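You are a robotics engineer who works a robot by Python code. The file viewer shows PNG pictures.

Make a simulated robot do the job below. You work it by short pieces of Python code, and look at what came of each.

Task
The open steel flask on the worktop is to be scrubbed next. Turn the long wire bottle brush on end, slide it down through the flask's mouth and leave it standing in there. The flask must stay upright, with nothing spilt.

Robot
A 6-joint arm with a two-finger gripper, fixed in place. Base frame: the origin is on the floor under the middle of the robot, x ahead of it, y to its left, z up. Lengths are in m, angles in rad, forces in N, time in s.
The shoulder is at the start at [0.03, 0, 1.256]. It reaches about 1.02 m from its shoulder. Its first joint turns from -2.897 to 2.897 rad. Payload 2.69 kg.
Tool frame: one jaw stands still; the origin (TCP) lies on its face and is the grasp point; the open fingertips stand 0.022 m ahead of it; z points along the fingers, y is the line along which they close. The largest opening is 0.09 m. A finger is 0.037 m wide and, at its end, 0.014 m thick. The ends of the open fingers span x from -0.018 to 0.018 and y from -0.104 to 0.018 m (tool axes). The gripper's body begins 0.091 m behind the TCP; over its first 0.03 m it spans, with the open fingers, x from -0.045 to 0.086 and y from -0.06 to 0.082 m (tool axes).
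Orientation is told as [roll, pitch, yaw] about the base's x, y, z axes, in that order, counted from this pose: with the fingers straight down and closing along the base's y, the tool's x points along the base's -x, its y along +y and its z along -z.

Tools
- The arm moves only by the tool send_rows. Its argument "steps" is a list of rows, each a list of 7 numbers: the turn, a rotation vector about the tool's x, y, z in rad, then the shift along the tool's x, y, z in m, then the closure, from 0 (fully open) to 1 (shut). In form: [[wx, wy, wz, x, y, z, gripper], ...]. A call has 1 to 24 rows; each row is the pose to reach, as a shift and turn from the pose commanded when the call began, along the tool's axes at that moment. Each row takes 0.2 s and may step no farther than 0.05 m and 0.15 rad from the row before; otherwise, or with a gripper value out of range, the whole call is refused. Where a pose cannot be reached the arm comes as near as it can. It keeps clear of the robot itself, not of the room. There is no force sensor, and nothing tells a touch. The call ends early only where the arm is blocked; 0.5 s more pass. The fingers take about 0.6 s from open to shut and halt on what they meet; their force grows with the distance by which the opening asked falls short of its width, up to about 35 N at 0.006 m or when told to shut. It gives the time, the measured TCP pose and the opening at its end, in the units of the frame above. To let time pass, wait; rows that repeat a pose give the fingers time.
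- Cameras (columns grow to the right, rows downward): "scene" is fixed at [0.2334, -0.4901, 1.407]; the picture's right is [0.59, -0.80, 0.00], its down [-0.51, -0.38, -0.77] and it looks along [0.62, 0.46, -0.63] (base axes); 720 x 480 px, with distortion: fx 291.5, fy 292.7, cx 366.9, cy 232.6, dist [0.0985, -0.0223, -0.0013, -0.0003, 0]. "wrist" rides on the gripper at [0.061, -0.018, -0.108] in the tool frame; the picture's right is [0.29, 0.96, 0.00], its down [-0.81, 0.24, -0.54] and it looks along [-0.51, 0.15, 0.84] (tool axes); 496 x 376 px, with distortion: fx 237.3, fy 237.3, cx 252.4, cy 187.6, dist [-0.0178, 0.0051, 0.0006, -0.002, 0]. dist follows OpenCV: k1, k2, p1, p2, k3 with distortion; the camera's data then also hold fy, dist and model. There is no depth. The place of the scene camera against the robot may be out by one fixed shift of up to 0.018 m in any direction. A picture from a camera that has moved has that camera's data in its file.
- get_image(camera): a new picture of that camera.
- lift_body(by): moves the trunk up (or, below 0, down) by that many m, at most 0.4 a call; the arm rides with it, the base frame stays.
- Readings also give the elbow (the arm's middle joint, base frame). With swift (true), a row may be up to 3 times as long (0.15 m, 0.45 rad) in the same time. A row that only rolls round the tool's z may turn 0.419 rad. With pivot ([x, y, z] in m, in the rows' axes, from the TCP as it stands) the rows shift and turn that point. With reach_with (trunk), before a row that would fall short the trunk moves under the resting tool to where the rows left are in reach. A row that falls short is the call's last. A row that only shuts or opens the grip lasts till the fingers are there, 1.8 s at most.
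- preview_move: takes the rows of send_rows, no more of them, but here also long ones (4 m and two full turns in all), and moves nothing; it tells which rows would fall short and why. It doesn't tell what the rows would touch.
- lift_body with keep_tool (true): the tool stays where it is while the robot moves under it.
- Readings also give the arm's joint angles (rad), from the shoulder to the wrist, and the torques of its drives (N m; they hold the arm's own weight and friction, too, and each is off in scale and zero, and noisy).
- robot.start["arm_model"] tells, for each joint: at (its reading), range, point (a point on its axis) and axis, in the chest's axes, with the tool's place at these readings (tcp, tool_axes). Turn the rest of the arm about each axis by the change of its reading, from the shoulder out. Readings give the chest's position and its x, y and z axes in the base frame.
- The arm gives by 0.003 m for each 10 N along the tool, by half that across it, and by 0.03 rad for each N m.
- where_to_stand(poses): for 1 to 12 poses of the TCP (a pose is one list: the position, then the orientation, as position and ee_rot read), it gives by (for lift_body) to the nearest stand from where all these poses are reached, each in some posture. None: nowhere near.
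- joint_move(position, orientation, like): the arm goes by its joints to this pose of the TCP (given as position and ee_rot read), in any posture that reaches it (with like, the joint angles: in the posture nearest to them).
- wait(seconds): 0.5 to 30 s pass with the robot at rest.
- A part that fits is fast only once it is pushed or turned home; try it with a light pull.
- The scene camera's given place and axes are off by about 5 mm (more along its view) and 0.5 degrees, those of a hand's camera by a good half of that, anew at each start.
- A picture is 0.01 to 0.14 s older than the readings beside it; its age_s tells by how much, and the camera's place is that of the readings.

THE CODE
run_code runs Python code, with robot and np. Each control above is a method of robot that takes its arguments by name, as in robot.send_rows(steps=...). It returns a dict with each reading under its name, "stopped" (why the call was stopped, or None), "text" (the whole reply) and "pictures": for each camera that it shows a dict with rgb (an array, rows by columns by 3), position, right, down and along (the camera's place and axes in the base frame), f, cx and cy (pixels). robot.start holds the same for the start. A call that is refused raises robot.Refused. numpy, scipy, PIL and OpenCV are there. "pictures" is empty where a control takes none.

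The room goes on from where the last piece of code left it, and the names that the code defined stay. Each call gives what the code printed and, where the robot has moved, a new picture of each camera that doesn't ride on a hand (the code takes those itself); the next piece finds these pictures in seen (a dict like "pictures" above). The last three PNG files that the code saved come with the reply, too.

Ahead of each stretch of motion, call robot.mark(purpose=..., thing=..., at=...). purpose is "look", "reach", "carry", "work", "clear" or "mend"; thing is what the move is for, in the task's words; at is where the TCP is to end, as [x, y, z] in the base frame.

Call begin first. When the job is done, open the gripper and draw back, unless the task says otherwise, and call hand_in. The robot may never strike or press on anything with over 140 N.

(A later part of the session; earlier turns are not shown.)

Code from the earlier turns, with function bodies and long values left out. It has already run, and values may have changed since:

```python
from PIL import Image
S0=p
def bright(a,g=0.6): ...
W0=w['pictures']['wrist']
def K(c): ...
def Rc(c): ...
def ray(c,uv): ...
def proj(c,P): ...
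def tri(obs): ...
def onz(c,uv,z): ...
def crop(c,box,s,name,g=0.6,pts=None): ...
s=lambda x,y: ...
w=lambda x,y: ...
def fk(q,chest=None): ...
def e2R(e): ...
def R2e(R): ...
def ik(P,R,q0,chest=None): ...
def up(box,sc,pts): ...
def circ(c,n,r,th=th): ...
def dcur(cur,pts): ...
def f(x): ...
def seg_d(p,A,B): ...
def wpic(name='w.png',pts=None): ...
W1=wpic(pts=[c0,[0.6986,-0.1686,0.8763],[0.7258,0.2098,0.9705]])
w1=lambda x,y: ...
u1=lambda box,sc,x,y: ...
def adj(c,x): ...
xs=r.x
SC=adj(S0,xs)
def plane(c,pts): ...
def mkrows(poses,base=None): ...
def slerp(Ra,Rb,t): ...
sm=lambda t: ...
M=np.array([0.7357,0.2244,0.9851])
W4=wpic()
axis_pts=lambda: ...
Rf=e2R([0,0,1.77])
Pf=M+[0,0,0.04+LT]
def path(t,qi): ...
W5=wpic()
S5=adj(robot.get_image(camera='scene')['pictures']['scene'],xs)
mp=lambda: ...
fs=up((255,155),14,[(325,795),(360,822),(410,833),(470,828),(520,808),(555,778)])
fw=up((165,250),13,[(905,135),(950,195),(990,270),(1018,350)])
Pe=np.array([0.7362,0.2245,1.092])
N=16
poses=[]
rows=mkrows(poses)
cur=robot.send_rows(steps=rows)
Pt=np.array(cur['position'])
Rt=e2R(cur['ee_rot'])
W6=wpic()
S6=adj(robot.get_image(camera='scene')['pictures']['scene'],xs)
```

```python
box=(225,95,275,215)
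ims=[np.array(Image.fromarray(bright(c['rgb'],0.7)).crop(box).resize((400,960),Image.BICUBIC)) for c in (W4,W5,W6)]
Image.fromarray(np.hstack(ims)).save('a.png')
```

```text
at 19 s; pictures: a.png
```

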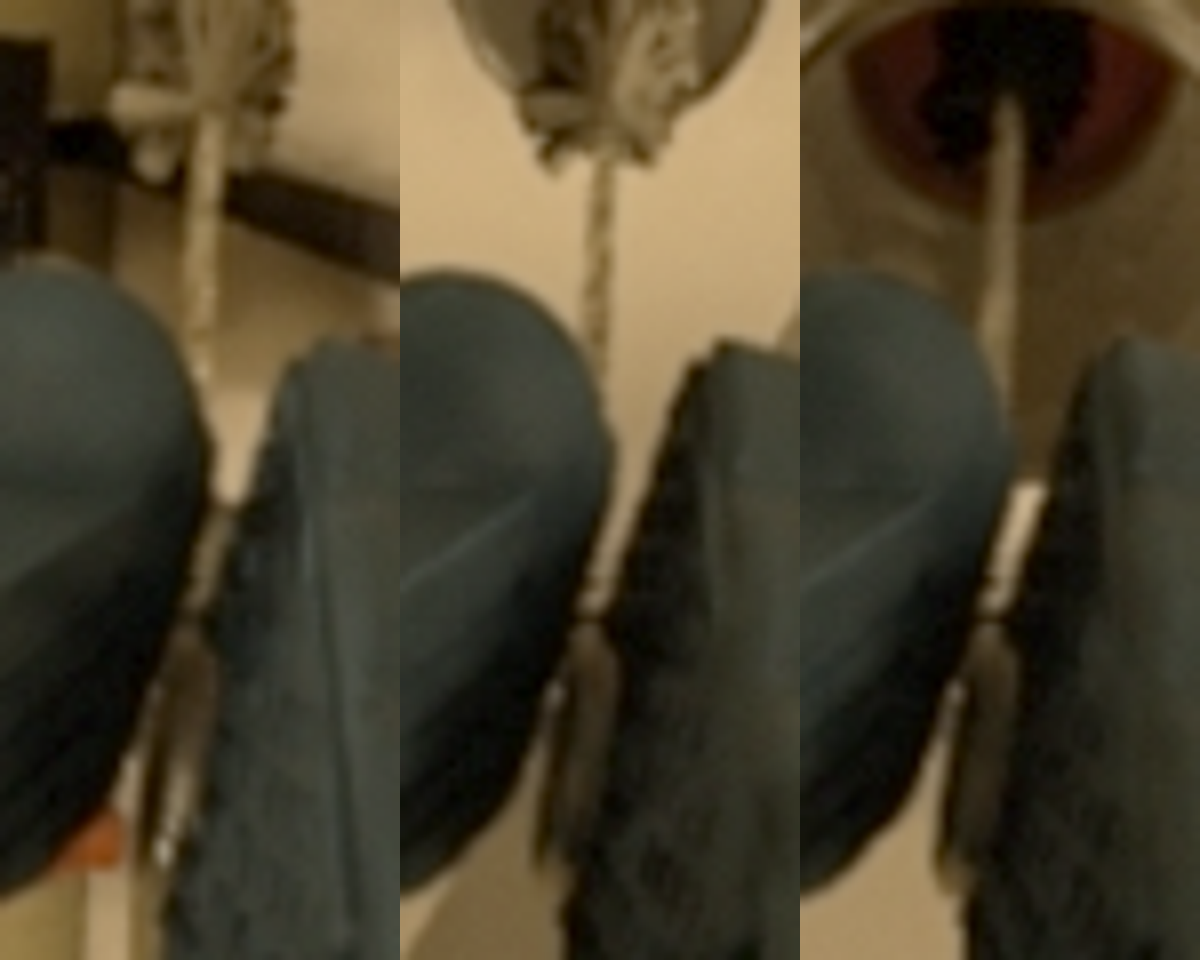

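```python
robot.mark(purpose='clear',thing='wire bottle brush',at=[float(v) for v in Pt+[0,0,-0.004]])
cur=robot.send_rows(steps=[[0,0,0,0,0,0.0025,1.0],[0,0,0,0,0,0.004,1.0],[0,0,0,0,0,0.004,0.5]]);print(cur['text'])
Pt=np.array(cur['position']);Rt=e2R(cur['ee_rot'])
W7=wpic()
S7=adj(robot.get_image(camera='scene')['pictures']['scene'],xs)
crop(S7,(230,90,330,220),8,'b.png')
```

```text
t: 19.6
position: [0.7347, 0.2231, 1.0888]
ee_rot: [-0.002, 0.004, 1.77]
gripper_width: 0.0448
joint angles: [-0.307, 1.26, 0.0, 0.887, -0.005, 0.99, -1.457]
joint torques: [1.8, -33.16, -0.09, -8.77, -0.01, 0.22, 0.22]
elbow: [0.413, 0.1211, 1.5]
joints allow a turn about the tool's z of: [4.363, -1.396]
trunk travel left (down, up): [-0.485, 0.055]
chest position: [0.0065, 0.0017, 1.4148]
chest axes: [[1.0, 0.0, -0.0043], [0.0, 1.0, -0.0012], [0.0043, 0.0012, 1.0]]
at 20 s; pictures: scene, w.png, b.png
```

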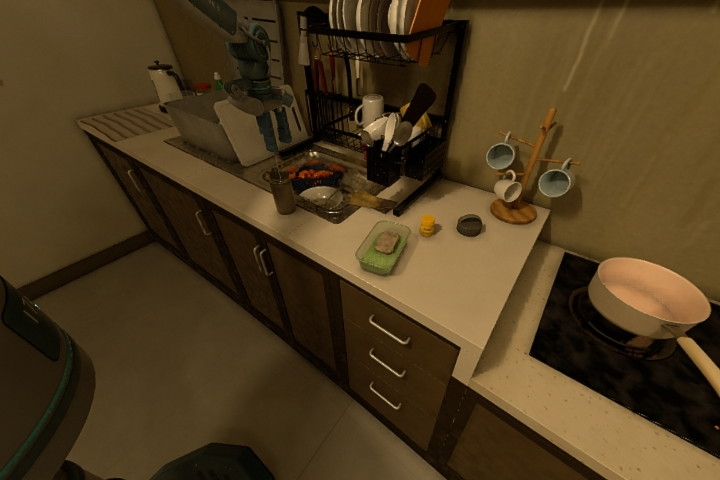

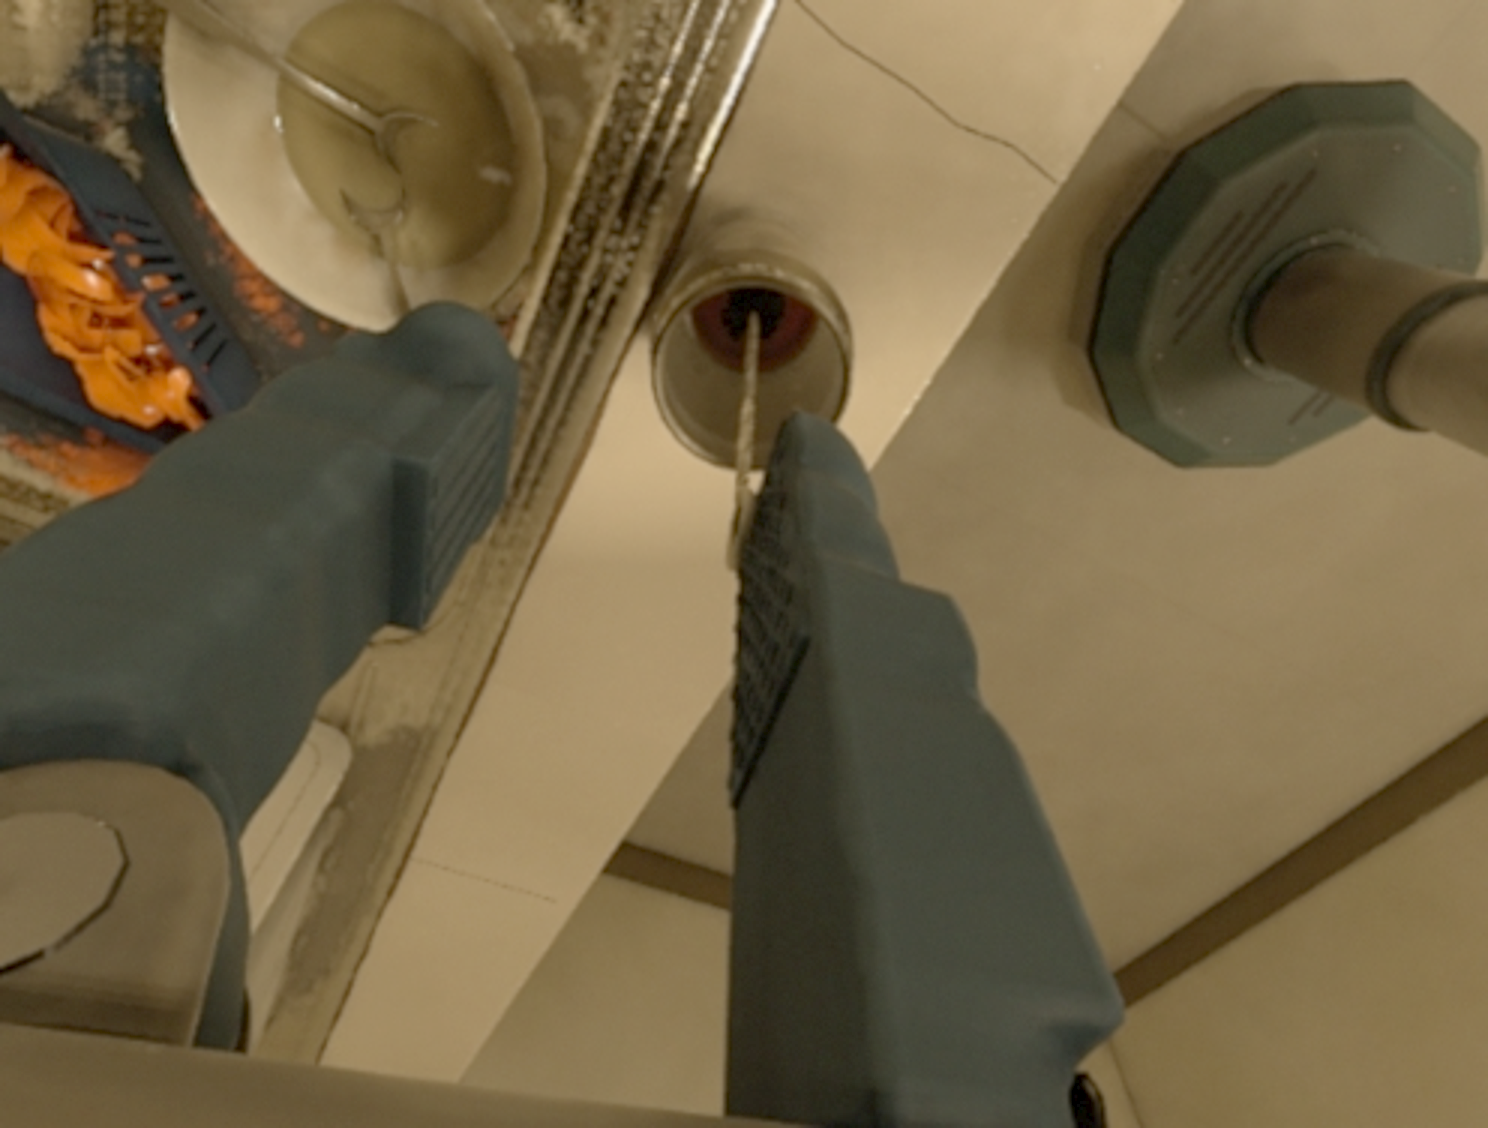

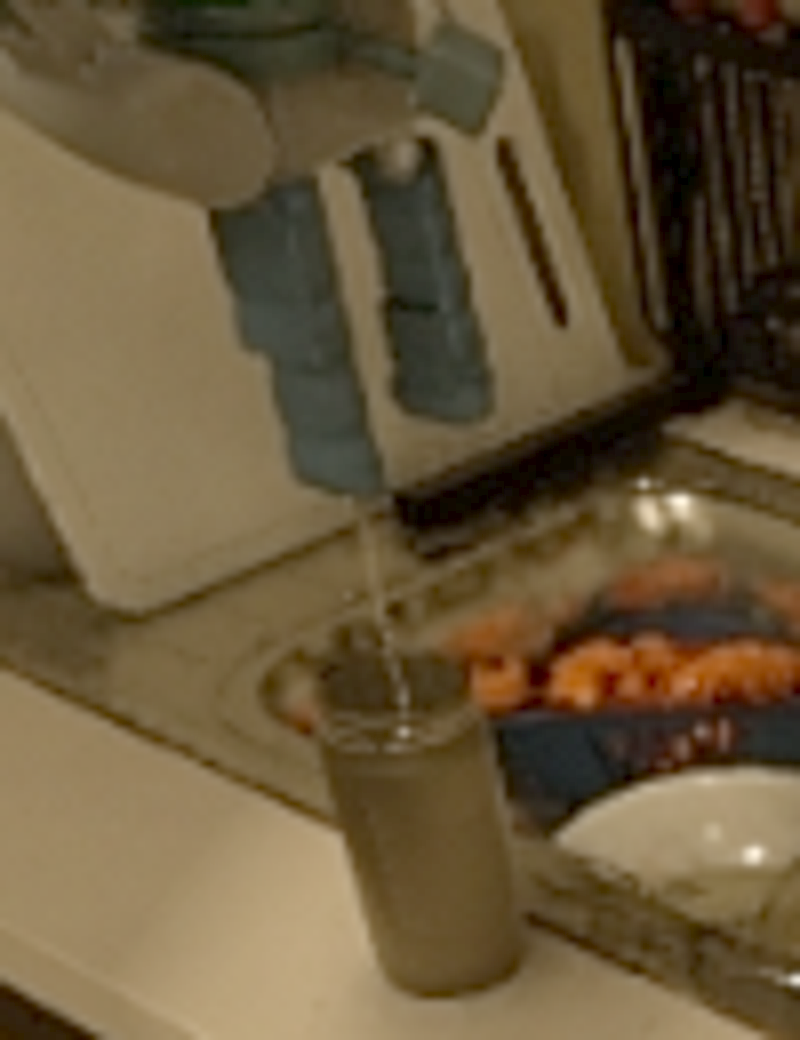

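```python
Pe=Pt+np.array([-0.07,-0.02,0.14]);N=9;poses=[]
for i in range(1,N+1):
    t=sm(i/N);p=Pt+np.array([-0.07*t**2.2,-0.02*t**2.2,0.14*t])+Rt[:,1]*0.003*min(1,i/2)*(1-t)
    poses.append((p,Rt,0.5*max(0,1-i/6)))
robot.mark(purpose='clear',thing='wire bottle brush',at=[float(v) for v in Pe])
cur=robot.send_rows(steps=mkrows(poses));print(cur['text'])
Pt=np.array(cur['position']);Rt=e2R(cur['ee_rot'])
W8=wpic()
S8=adj(robot.get_image(camera='scene')['pictures']['scene'],xs)
crop(S8,(230,90,330,220),8,'b.png',pts=circ(M,[0,0,1],0.028,np.linspace(0,6.28,20)))
```

```text
t: 21.9
position: [0.6652, 0.2031, 1.2276]
ee_rot: [0.0, 0.001, 1.767]
gripper_width: 0.09
joint angles: [-0.309, 0.855, 0.0, 1.326, -0.002, 0.955, -1.459]
joint torques: [2.03, -28.32, 0.06, -8.67, -0.01, 0.29, 0.18]
elbow: [0.344, 0.0993, 1.6523]
joints allow a turn about the tool's z of: [4.363, -1.396]
trunk travel left (down, up): [-0.485, 0.055]
chest position: [0.0058, 0.0014, 1.4148]
chest axes: [[1.0, 0.0, -0.0038], [0.0, 1.0, -0.0011], [0.0038, 0.0011, 1.0]]
at 22 s; pictures: scene, w.png, b.png
```

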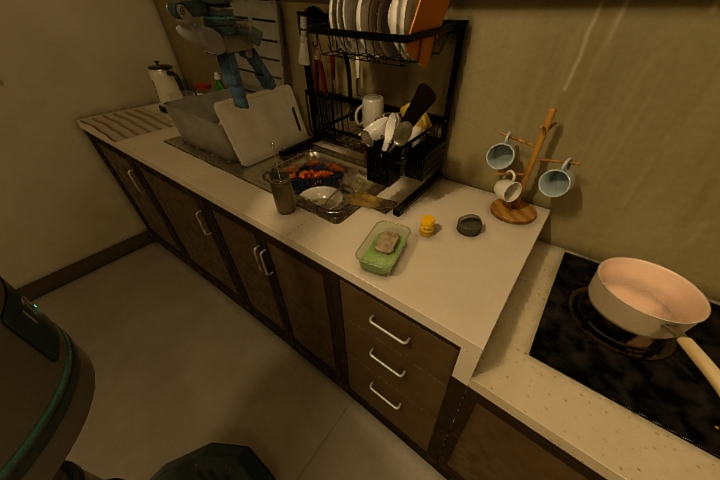

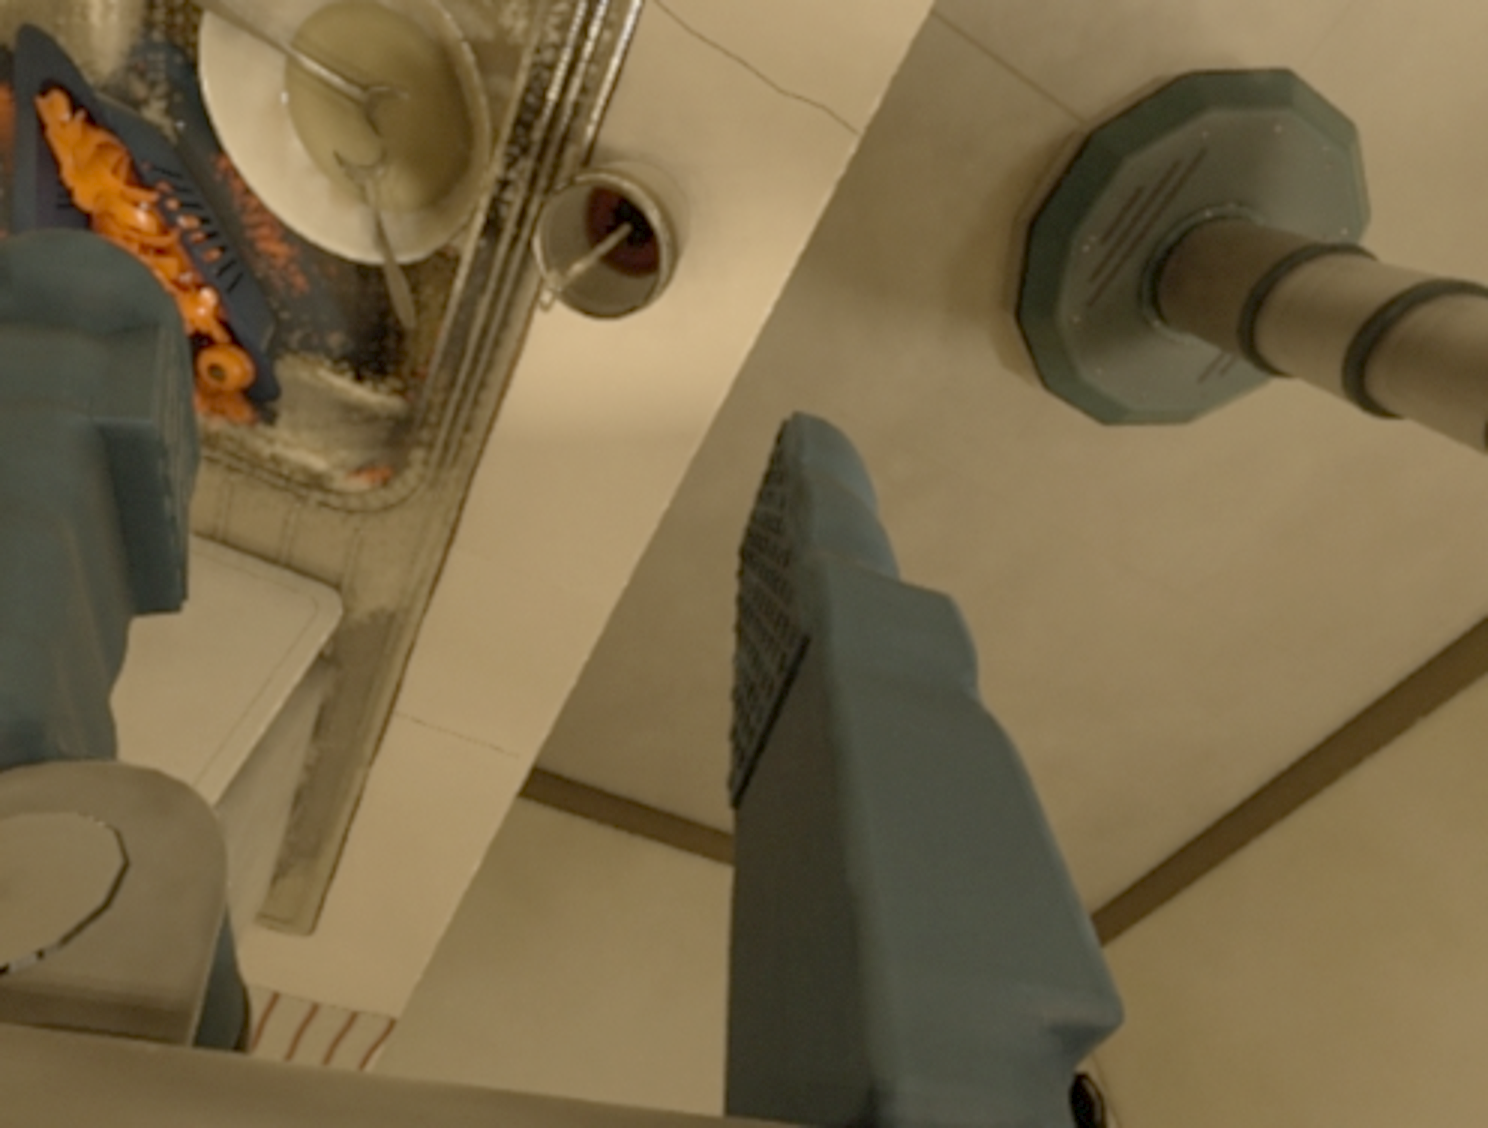

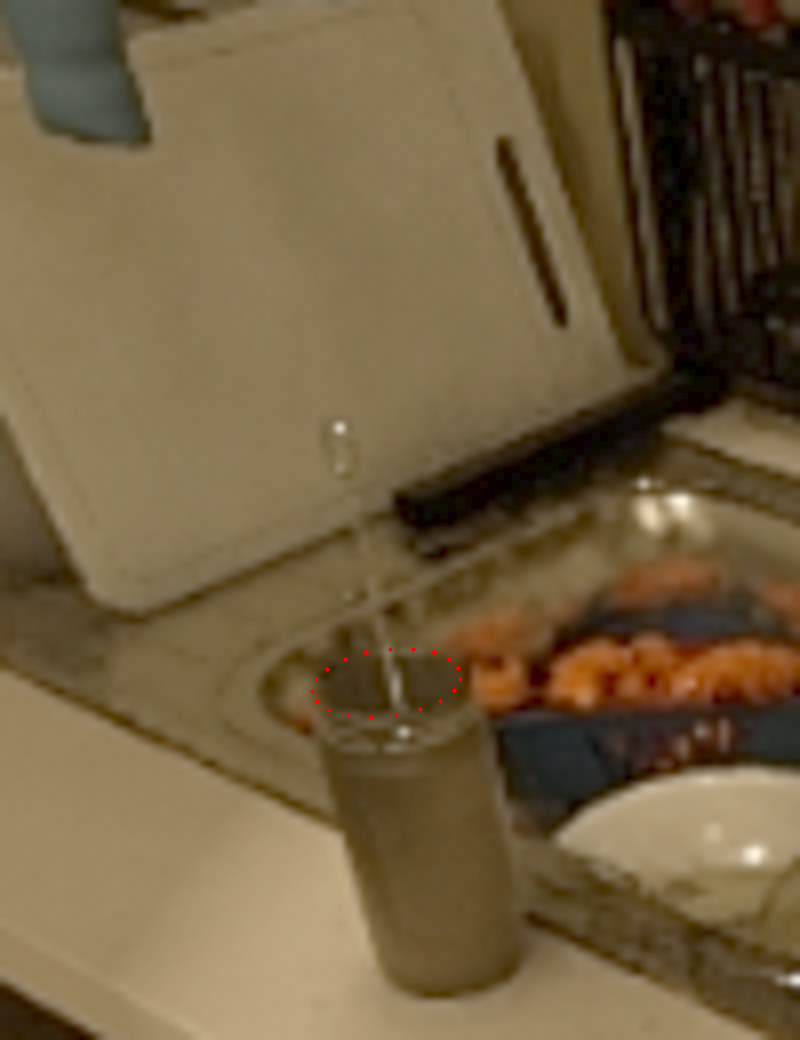

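```python
robot.wait(seconds=3)
W9=wpic()
S9=adj(robot.get_image(camera='scene')['pictures']['scene'],xs)
box=(230,110,500,300)
ims=[np.array(Image.fromarray(bright(c['rgb'])).crop(box).resize((1080,760),Image.BICUBIC)) for c in (S0,S9)]
Image.fromarray(np.vstack(ims)).save('a.png')
print(tri([(S9,u1((230,90),8,341,448)),(W9,w1(549,292))]))
```

```text
(array([0.7373, 0.2243, 1.079 ]), [array([-0.6,  0. ]), array([-0.9, -1.6])])
at 25 s; pictures: scene, w.png, a.png
```

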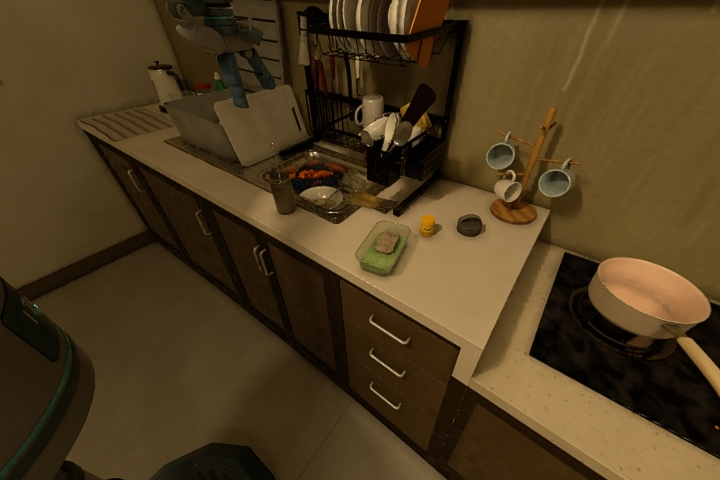

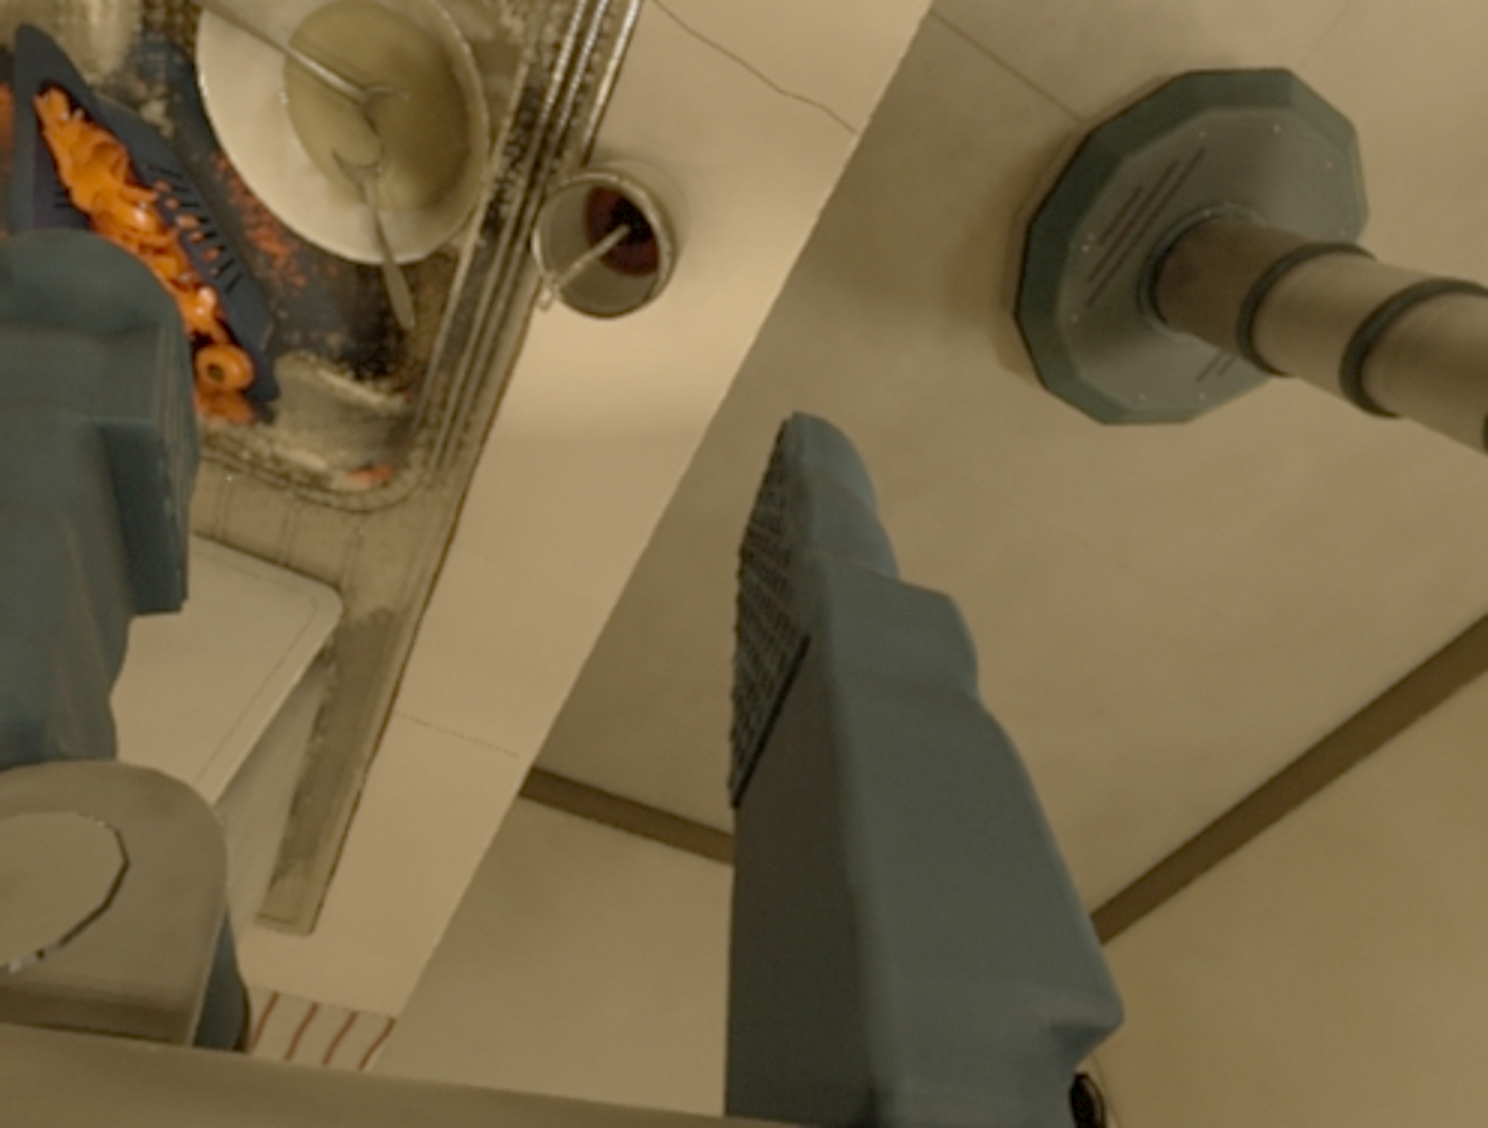

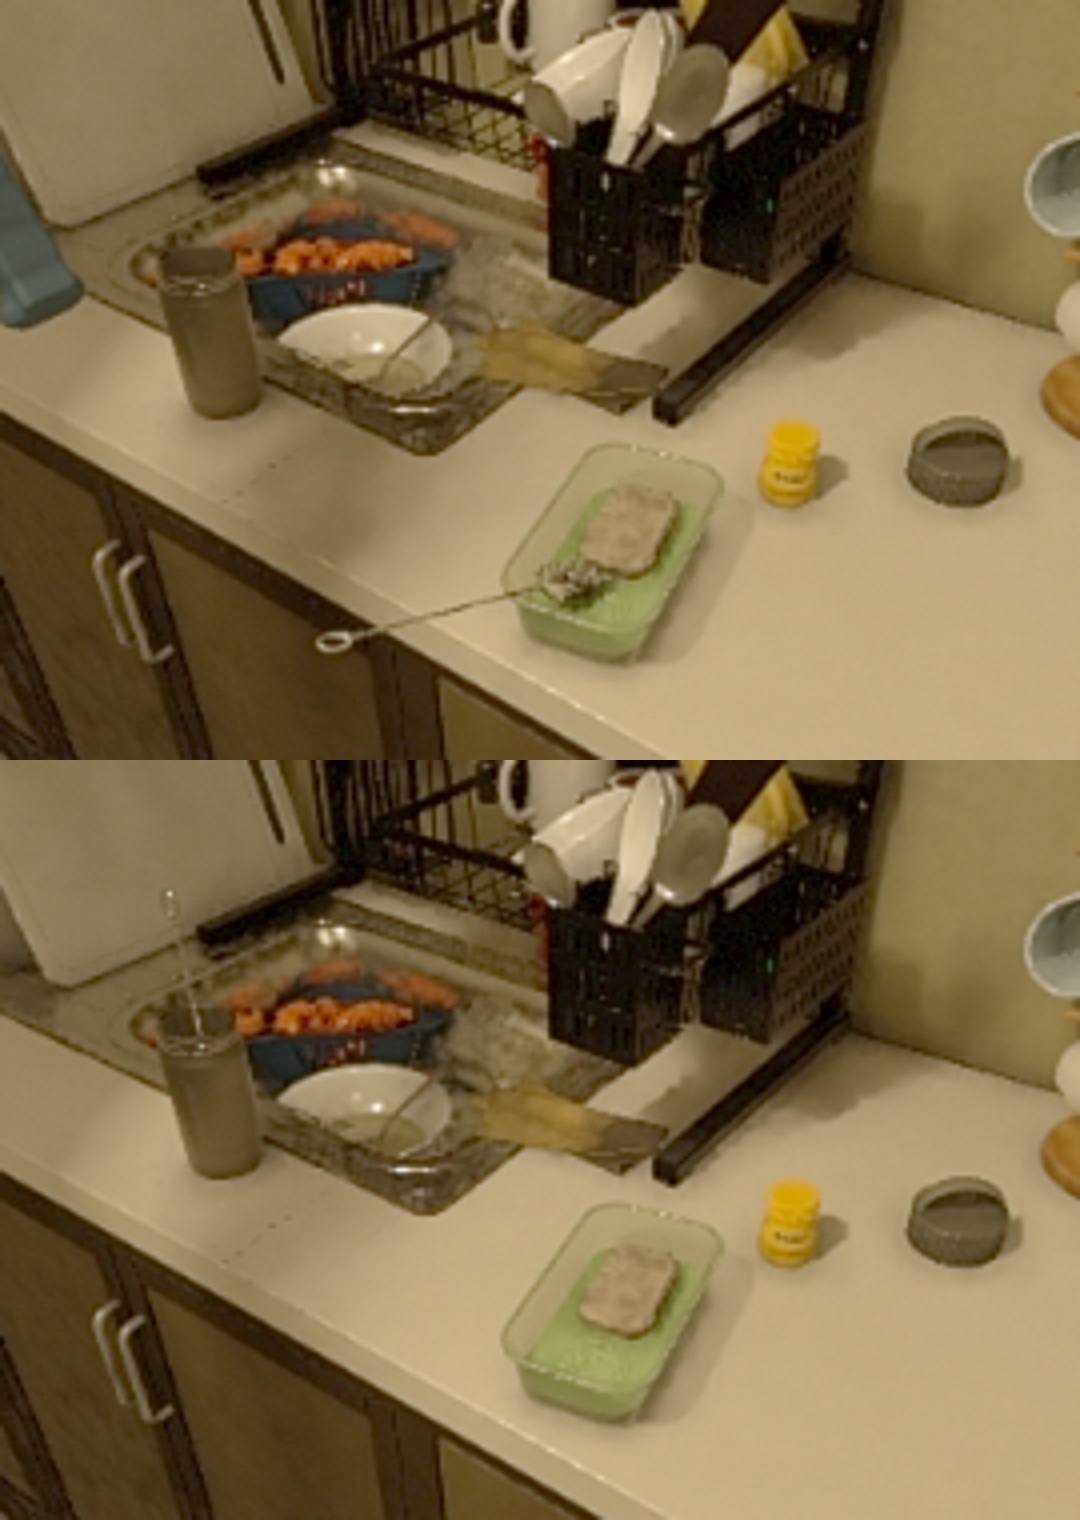

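Request:
hand_in()

```text
Handed in.
```

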